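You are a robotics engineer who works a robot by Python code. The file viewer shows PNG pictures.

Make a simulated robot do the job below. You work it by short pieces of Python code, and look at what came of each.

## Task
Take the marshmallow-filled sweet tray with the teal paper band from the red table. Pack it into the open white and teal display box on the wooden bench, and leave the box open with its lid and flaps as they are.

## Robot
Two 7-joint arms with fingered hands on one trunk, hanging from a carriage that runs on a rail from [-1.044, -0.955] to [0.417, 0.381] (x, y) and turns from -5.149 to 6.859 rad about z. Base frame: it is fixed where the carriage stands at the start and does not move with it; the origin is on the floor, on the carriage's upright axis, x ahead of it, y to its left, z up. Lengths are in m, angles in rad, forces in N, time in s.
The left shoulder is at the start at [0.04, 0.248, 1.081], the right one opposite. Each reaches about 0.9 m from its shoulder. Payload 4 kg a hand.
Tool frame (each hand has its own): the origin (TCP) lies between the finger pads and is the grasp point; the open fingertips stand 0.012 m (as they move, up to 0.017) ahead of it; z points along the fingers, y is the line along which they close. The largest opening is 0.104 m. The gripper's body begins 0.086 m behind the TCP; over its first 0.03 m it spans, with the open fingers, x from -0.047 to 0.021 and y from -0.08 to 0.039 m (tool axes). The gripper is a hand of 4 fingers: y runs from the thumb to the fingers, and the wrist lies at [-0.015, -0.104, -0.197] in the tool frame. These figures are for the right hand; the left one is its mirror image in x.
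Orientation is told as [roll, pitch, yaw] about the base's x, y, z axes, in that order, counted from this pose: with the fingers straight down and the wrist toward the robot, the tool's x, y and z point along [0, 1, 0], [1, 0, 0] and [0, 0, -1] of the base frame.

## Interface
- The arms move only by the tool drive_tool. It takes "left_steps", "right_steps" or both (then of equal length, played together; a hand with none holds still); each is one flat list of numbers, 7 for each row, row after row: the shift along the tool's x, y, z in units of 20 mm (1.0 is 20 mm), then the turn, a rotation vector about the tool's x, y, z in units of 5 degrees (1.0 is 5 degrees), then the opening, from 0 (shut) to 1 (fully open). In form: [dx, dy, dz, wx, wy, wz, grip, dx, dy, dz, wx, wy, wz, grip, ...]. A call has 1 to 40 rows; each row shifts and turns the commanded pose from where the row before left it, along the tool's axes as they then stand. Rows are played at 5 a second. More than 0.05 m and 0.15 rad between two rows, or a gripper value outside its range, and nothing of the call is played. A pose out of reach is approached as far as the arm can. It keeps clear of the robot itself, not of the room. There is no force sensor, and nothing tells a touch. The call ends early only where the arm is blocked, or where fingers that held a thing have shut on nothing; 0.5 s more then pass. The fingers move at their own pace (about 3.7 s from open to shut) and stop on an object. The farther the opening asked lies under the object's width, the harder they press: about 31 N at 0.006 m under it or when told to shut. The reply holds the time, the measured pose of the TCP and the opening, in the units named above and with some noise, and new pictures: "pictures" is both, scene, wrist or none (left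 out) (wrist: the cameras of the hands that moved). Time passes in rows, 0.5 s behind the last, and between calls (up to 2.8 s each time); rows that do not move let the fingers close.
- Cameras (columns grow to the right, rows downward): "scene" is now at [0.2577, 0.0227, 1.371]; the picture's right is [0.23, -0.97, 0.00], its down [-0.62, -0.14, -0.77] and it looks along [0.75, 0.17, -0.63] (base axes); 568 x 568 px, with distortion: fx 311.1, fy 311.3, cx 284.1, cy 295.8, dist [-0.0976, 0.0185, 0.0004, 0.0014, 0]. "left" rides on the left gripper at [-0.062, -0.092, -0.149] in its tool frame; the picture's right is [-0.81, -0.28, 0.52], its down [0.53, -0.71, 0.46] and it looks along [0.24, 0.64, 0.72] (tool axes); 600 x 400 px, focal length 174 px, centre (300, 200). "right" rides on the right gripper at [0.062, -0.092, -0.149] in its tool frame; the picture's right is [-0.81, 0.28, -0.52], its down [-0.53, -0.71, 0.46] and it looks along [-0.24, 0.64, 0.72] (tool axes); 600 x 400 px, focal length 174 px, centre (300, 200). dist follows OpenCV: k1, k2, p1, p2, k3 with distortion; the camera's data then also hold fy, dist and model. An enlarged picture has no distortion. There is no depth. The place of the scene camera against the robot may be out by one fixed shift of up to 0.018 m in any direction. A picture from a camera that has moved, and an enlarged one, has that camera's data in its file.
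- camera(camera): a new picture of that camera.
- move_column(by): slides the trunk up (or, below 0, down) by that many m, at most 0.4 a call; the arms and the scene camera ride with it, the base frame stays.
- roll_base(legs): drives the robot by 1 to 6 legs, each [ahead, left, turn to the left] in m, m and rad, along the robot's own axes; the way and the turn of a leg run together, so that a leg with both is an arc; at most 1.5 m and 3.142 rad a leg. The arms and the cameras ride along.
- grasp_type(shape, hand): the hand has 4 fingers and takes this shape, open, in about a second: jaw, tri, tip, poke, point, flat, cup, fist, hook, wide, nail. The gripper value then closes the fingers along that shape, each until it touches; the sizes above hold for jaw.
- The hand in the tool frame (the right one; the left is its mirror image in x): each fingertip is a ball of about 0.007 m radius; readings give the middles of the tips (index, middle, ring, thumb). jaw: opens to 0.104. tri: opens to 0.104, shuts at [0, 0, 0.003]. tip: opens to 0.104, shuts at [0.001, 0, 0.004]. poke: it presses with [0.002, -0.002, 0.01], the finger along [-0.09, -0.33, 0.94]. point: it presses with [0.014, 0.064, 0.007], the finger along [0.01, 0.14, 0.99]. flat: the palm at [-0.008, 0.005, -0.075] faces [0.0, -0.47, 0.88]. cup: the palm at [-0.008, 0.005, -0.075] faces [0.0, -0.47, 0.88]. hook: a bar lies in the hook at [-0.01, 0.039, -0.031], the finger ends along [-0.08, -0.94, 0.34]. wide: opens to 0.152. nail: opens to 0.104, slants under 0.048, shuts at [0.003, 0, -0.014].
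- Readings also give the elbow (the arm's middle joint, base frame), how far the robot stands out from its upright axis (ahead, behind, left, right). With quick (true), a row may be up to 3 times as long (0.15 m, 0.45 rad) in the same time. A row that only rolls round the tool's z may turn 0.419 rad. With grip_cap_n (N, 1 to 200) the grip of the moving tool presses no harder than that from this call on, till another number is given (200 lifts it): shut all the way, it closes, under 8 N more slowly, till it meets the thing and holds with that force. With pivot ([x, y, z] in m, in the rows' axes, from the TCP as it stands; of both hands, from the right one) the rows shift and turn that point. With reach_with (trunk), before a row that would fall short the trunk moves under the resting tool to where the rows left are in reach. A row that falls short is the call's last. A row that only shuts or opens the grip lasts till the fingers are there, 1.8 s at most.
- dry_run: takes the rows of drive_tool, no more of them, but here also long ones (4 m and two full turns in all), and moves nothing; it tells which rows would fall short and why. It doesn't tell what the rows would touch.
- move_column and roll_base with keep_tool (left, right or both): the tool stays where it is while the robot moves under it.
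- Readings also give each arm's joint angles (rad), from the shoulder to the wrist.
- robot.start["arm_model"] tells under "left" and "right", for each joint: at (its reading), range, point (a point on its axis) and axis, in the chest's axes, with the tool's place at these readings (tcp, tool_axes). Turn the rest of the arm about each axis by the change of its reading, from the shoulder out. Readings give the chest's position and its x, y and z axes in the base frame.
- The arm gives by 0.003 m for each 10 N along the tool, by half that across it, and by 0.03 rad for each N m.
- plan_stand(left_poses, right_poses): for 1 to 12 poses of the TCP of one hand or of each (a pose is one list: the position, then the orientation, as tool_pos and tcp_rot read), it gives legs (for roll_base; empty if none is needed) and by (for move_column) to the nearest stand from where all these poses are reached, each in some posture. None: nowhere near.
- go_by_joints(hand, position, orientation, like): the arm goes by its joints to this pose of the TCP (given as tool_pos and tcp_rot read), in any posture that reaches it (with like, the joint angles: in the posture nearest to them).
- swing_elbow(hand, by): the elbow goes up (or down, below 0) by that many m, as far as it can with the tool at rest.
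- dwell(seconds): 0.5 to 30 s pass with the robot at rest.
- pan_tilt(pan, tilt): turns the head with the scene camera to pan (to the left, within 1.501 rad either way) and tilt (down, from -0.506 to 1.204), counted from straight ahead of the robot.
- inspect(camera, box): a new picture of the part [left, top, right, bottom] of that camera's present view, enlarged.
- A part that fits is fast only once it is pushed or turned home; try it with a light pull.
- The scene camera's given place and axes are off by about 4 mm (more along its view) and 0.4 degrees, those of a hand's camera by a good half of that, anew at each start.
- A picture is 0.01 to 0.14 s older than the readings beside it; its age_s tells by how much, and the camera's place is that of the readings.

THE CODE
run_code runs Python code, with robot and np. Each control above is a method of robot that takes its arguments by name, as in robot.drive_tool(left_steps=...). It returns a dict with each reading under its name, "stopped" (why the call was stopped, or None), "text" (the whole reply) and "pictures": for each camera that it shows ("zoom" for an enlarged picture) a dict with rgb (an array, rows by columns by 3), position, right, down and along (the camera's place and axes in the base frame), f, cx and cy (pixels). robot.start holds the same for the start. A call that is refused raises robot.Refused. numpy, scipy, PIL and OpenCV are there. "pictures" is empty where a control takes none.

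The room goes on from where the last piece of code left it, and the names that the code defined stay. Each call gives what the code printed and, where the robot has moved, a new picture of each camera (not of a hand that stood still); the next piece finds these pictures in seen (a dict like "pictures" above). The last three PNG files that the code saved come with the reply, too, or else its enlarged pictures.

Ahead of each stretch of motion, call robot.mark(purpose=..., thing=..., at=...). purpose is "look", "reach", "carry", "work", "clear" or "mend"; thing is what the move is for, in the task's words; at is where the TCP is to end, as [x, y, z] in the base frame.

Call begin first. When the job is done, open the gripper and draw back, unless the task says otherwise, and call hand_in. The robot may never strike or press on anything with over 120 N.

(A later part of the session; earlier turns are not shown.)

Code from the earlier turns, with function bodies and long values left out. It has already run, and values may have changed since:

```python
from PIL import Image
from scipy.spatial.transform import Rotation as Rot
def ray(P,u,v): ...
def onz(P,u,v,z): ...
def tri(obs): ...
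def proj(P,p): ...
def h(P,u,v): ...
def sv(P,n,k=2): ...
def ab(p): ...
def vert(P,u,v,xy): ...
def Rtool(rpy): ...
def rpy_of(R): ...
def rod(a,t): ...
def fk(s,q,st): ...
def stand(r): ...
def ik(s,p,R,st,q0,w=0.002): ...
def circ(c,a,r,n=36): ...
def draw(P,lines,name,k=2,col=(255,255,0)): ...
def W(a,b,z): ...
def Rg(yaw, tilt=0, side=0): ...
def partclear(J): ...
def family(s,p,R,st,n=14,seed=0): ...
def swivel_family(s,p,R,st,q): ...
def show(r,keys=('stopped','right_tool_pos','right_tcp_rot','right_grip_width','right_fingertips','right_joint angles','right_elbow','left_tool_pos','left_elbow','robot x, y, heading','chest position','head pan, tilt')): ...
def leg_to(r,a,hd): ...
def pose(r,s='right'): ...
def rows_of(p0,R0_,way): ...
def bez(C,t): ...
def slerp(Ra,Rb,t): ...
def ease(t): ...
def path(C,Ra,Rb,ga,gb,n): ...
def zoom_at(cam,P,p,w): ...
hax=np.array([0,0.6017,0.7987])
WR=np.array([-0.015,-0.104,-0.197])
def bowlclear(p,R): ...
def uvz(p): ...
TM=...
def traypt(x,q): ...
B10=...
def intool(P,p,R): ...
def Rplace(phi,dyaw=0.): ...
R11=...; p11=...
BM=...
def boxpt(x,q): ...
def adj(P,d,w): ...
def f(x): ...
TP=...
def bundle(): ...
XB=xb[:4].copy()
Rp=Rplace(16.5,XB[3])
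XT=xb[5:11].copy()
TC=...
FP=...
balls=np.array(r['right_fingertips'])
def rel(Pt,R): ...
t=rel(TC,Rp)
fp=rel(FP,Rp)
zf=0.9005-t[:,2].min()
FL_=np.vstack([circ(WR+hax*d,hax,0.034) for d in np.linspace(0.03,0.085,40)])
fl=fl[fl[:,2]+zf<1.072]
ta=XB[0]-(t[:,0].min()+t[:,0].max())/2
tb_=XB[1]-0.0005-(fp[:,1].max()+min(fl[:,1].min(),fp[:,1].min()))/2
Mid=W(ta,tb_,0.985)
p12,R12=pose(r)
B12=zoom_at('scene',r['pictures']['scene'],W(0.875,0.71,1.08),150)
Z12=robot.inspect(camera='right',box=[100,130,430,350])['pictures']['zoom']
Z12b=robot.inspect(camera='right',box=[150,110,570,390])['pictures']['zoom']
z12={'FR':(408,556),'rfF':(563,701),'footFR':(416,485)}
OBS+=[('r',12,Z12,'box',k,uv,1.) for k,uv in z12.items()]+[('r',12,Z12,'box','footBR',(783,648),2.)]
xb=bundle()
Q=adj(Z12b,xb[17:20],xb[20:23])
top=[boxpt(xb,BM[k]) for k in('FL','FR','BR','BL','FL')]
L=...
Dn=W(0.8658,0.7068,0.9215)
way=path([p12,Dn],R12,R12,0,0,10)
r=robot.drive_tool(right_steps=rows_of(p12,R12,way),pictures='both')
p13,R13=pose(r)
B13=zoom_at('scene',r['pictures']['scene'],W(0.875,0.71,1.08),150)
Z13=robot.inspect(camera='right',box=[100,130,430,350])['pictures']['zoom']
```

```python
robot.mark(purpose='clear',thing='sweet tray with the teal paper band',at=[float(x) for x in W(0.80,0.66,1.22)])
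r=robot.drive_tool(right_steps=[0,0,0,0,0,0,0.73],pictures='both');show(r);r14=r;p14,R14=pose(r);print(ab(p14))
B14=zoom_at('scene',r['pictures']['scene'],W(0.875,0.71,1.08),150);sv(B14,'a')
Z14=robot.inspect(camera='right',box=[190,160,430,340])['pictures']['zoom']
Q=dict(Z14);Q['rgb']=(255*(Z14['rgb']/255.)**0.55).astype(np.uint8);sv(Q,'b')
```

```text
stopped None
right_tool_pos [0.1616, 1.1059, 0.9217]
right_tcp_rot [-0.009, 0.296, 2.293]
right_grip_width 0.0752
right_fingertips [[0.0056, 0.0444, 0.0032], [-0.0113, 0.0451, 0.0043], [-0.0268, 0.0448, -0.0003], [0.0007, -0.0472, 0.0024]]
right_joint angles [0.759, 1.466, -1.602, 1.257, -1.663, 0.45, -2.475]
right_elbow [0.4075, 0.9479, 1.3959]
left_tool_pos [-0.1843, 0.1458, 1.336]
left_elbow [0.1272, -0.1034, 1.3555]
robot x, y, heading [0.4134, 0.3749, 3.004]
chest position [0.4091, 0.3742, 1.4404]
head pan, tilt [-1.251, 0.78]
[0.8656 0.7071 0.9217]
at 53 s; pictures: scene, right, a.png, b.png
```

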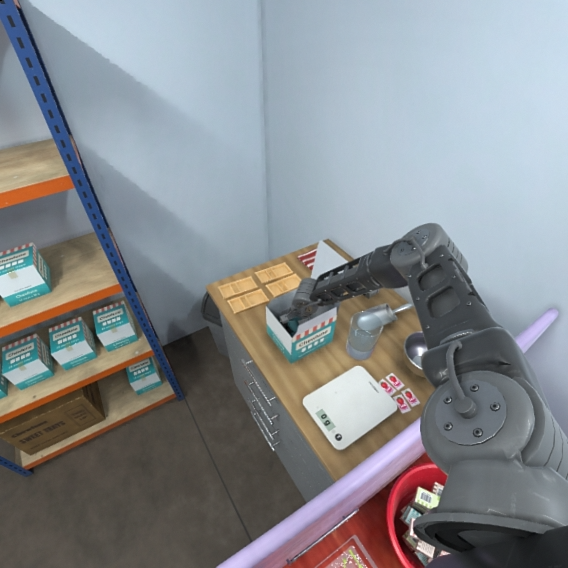

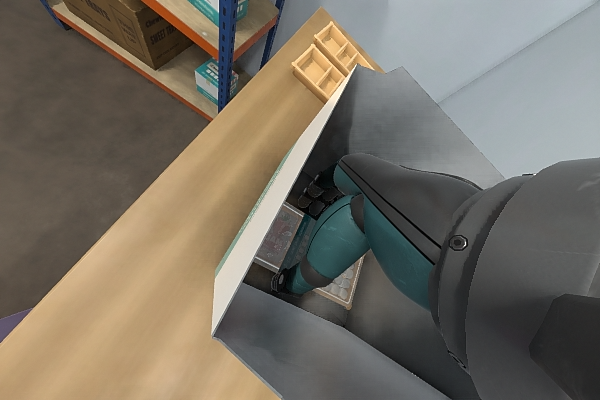

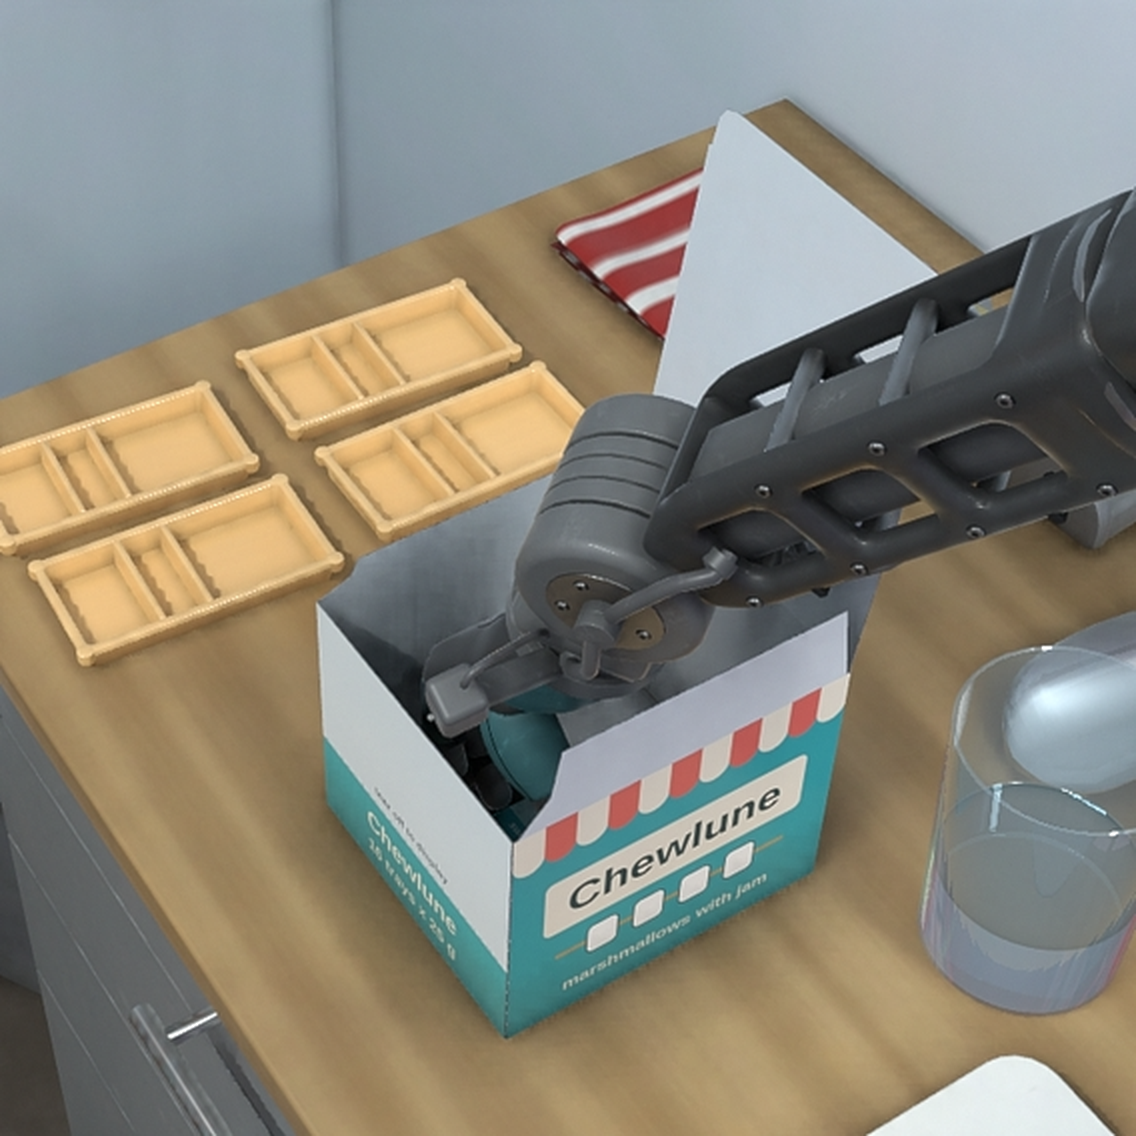

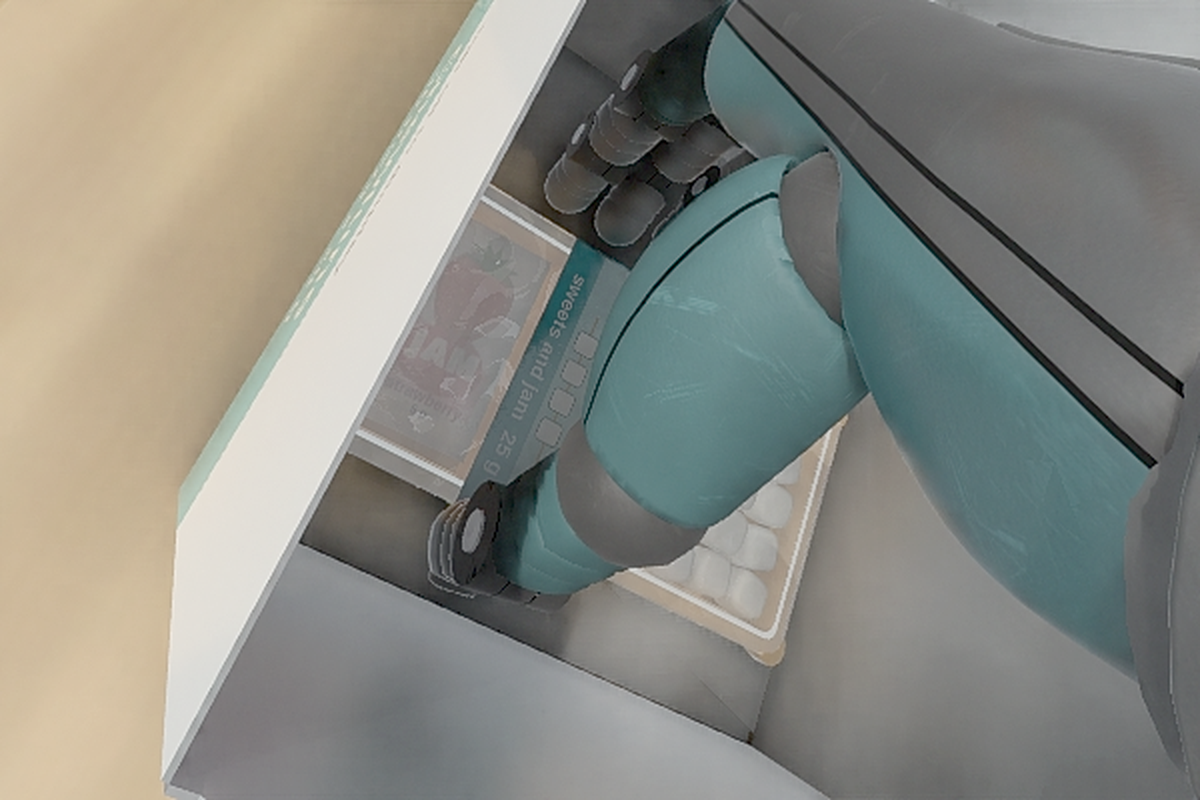

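```python
Up=p14+[0,0,0.19]
r=robot.drive_tool(right_steps=rows_of(p14,R14,path([p14,Up],R14,R14,0.73,0.73,12)),pictures='both');show(r);p15,R15=pose(r);print(ab(p15))
Z15=robot.inspect(camera='right',box=[195,160,405,330])['pictures']['zoom']
Q=dict(Z15);Q['rgb']=(255*(Z15['rgb']/255.)**0.65).astype(np.uint8);sv(Q,'b')
if not r['stopped']:
    End=W(0.79,0.66,1.24)
    way=path([p15,p15+[0,0,0.07],End],R15,R15,0.73,1,8)
    robot.mark(purpose='clear',thing='open display box',at=[float(x) for x in End])
    r=robot.drive_tool(right_steps=rows_of(p15,R15,way),pictures='both');show(r)
B16=zoom_at('scene',r['pictures']['scene'],W(0.885,0.716,1.04),150);sv(B16,'a')
Image.fromarray(np.clip(3*np.abs(B16['rgb'].astype(int)-B10['rgb']),0,255).astype(np.uint8)).save('c.png')
```

```text
stopped None
right_tool_pos [0.1612, 1.1053, 1.1118]
right_tcp_rot [-0.009, 0.296, 2.293]
right_grip_width 0.0744
right_fingertips [[0.0056, 0.0444, 0.0032], [-0.0113, 0.0451, 0.0043], [-0.0268, 0.0448, -0.0003], [0.0, -0.0466, 0.0029]]
right_joint angles [0.976, 1.82, -1.417, 1.613, -1.662, 0.845, -2.538]
right_elbow [0.4887, 0.9376, 1.4729]
left_tool_pos [-0.1842, 0.1458, 1.336]
left_elbow [0.1316, -0.1056, 1.3546]
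robot x, y, heading [0.4134, 0.3749, 3.004]
chest position [0.4102, 0.3751, 1.4398]
head pan, tilt [-1.251, 0.78]
[0.8649 0.7069 1.1118]
stopped None
right_tool_pos [0.1381, 1.0183, 1.24]
right_tcp_rot [-0.009, 0.296, 2.292]
right_grip_width 0.1017
right_fingertips [[0.0064, 0.0583, 0.0029], [-0.0113, 0.0593, 0.0038], [-0.0285, 0.059, -0.0003], [0.0003, -0.0585, 0.0011]]
right_joint angles [1.087, 1.93, -1.169, 1.932, -1.691, 1.211, -2.349]
right_elbow [0.5201, 0.9274, 1.4938]
left_tool_pos [-0.1843, 0.1458, 1.336]
left_elbow [0.1296, -0.1035, 1.3539]
robot x, y, heading [0.4134, 0.3749, 3.004]
chest position [0.4093, 0.3727, 1.4417]
head pan, tilt [-1.251, 0.78]
at 58 s; pictures: scene, right, b.png, a.png, c.png
```

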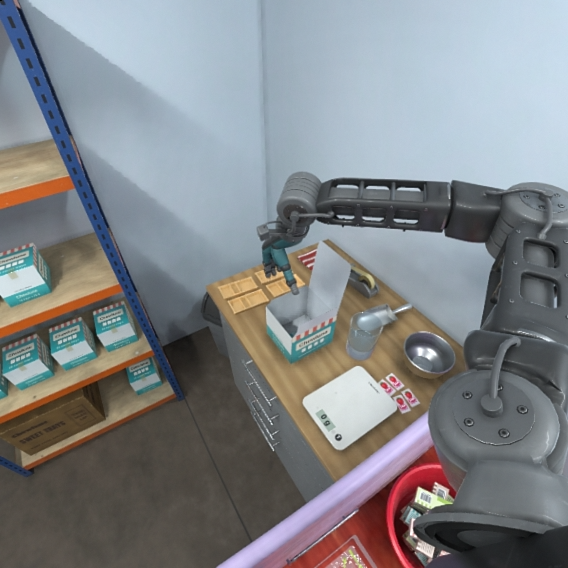

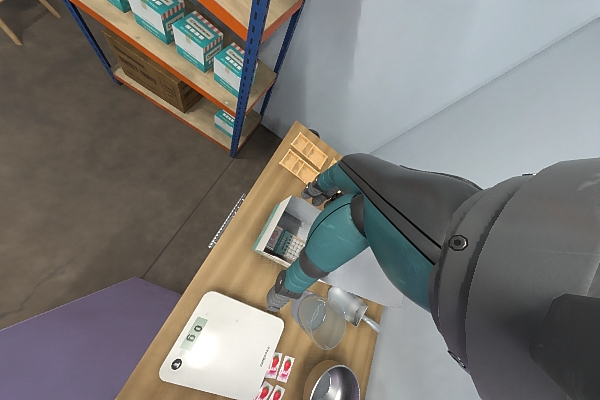

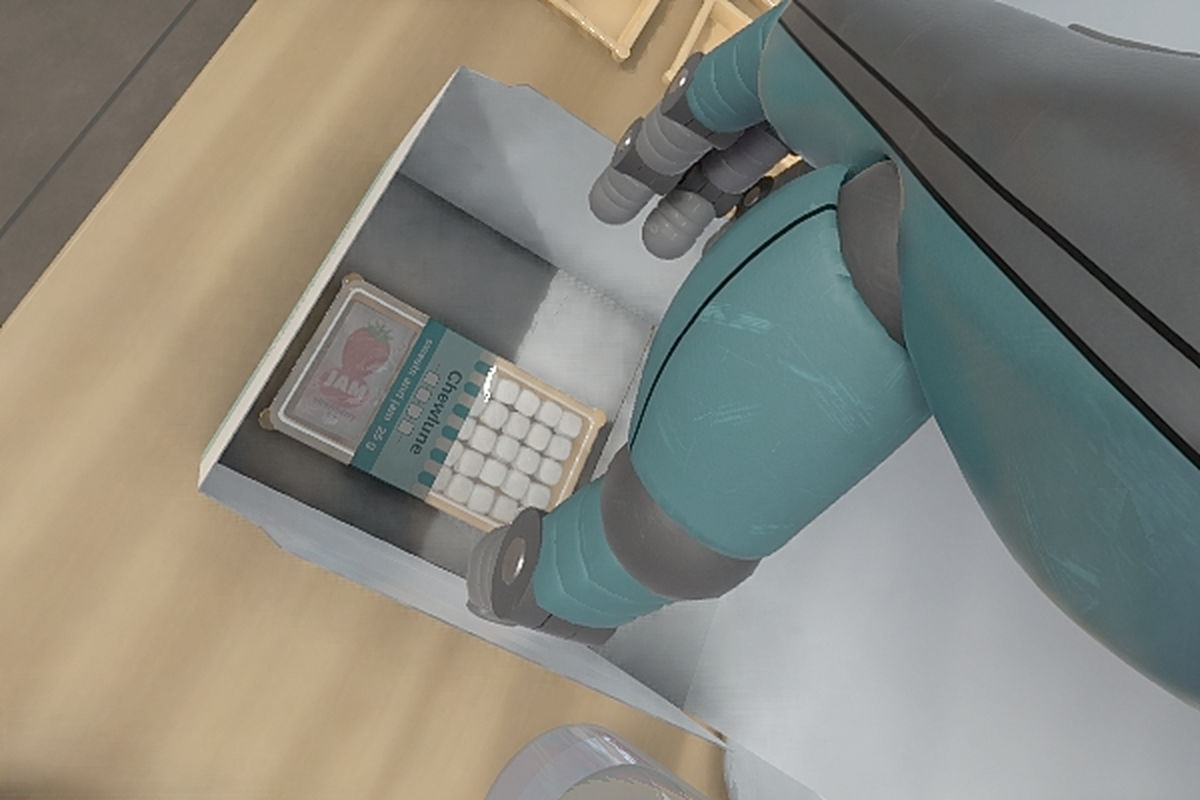

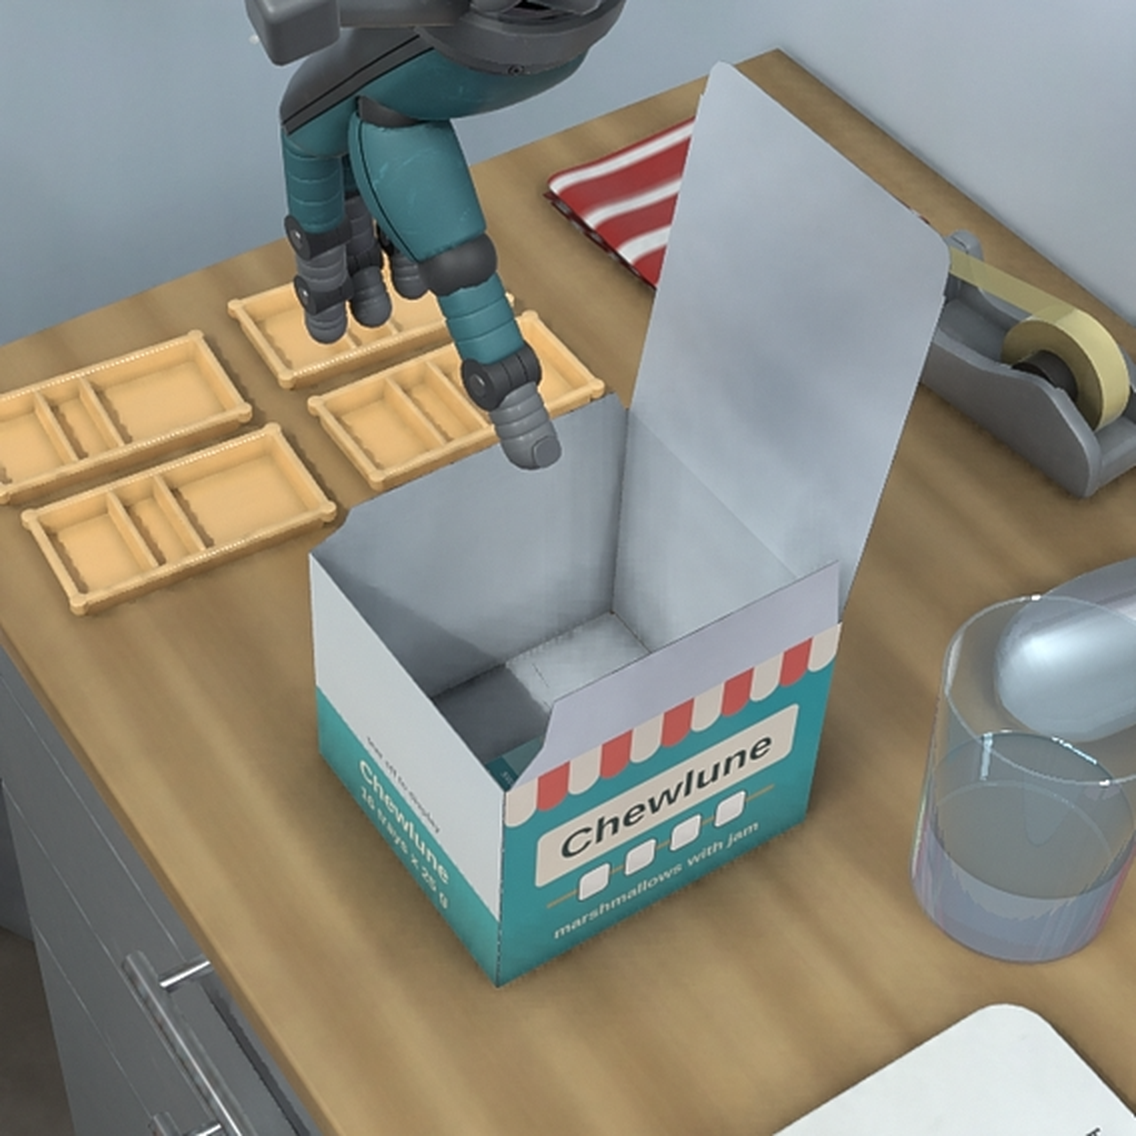

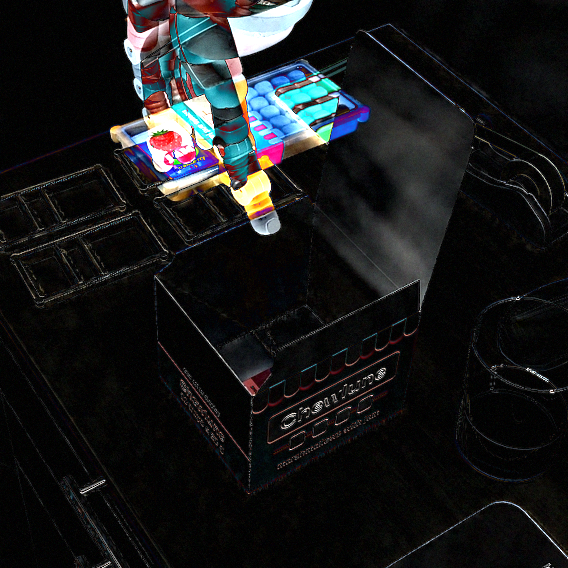

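Request:
hand_in()

```text
Handed in.
```

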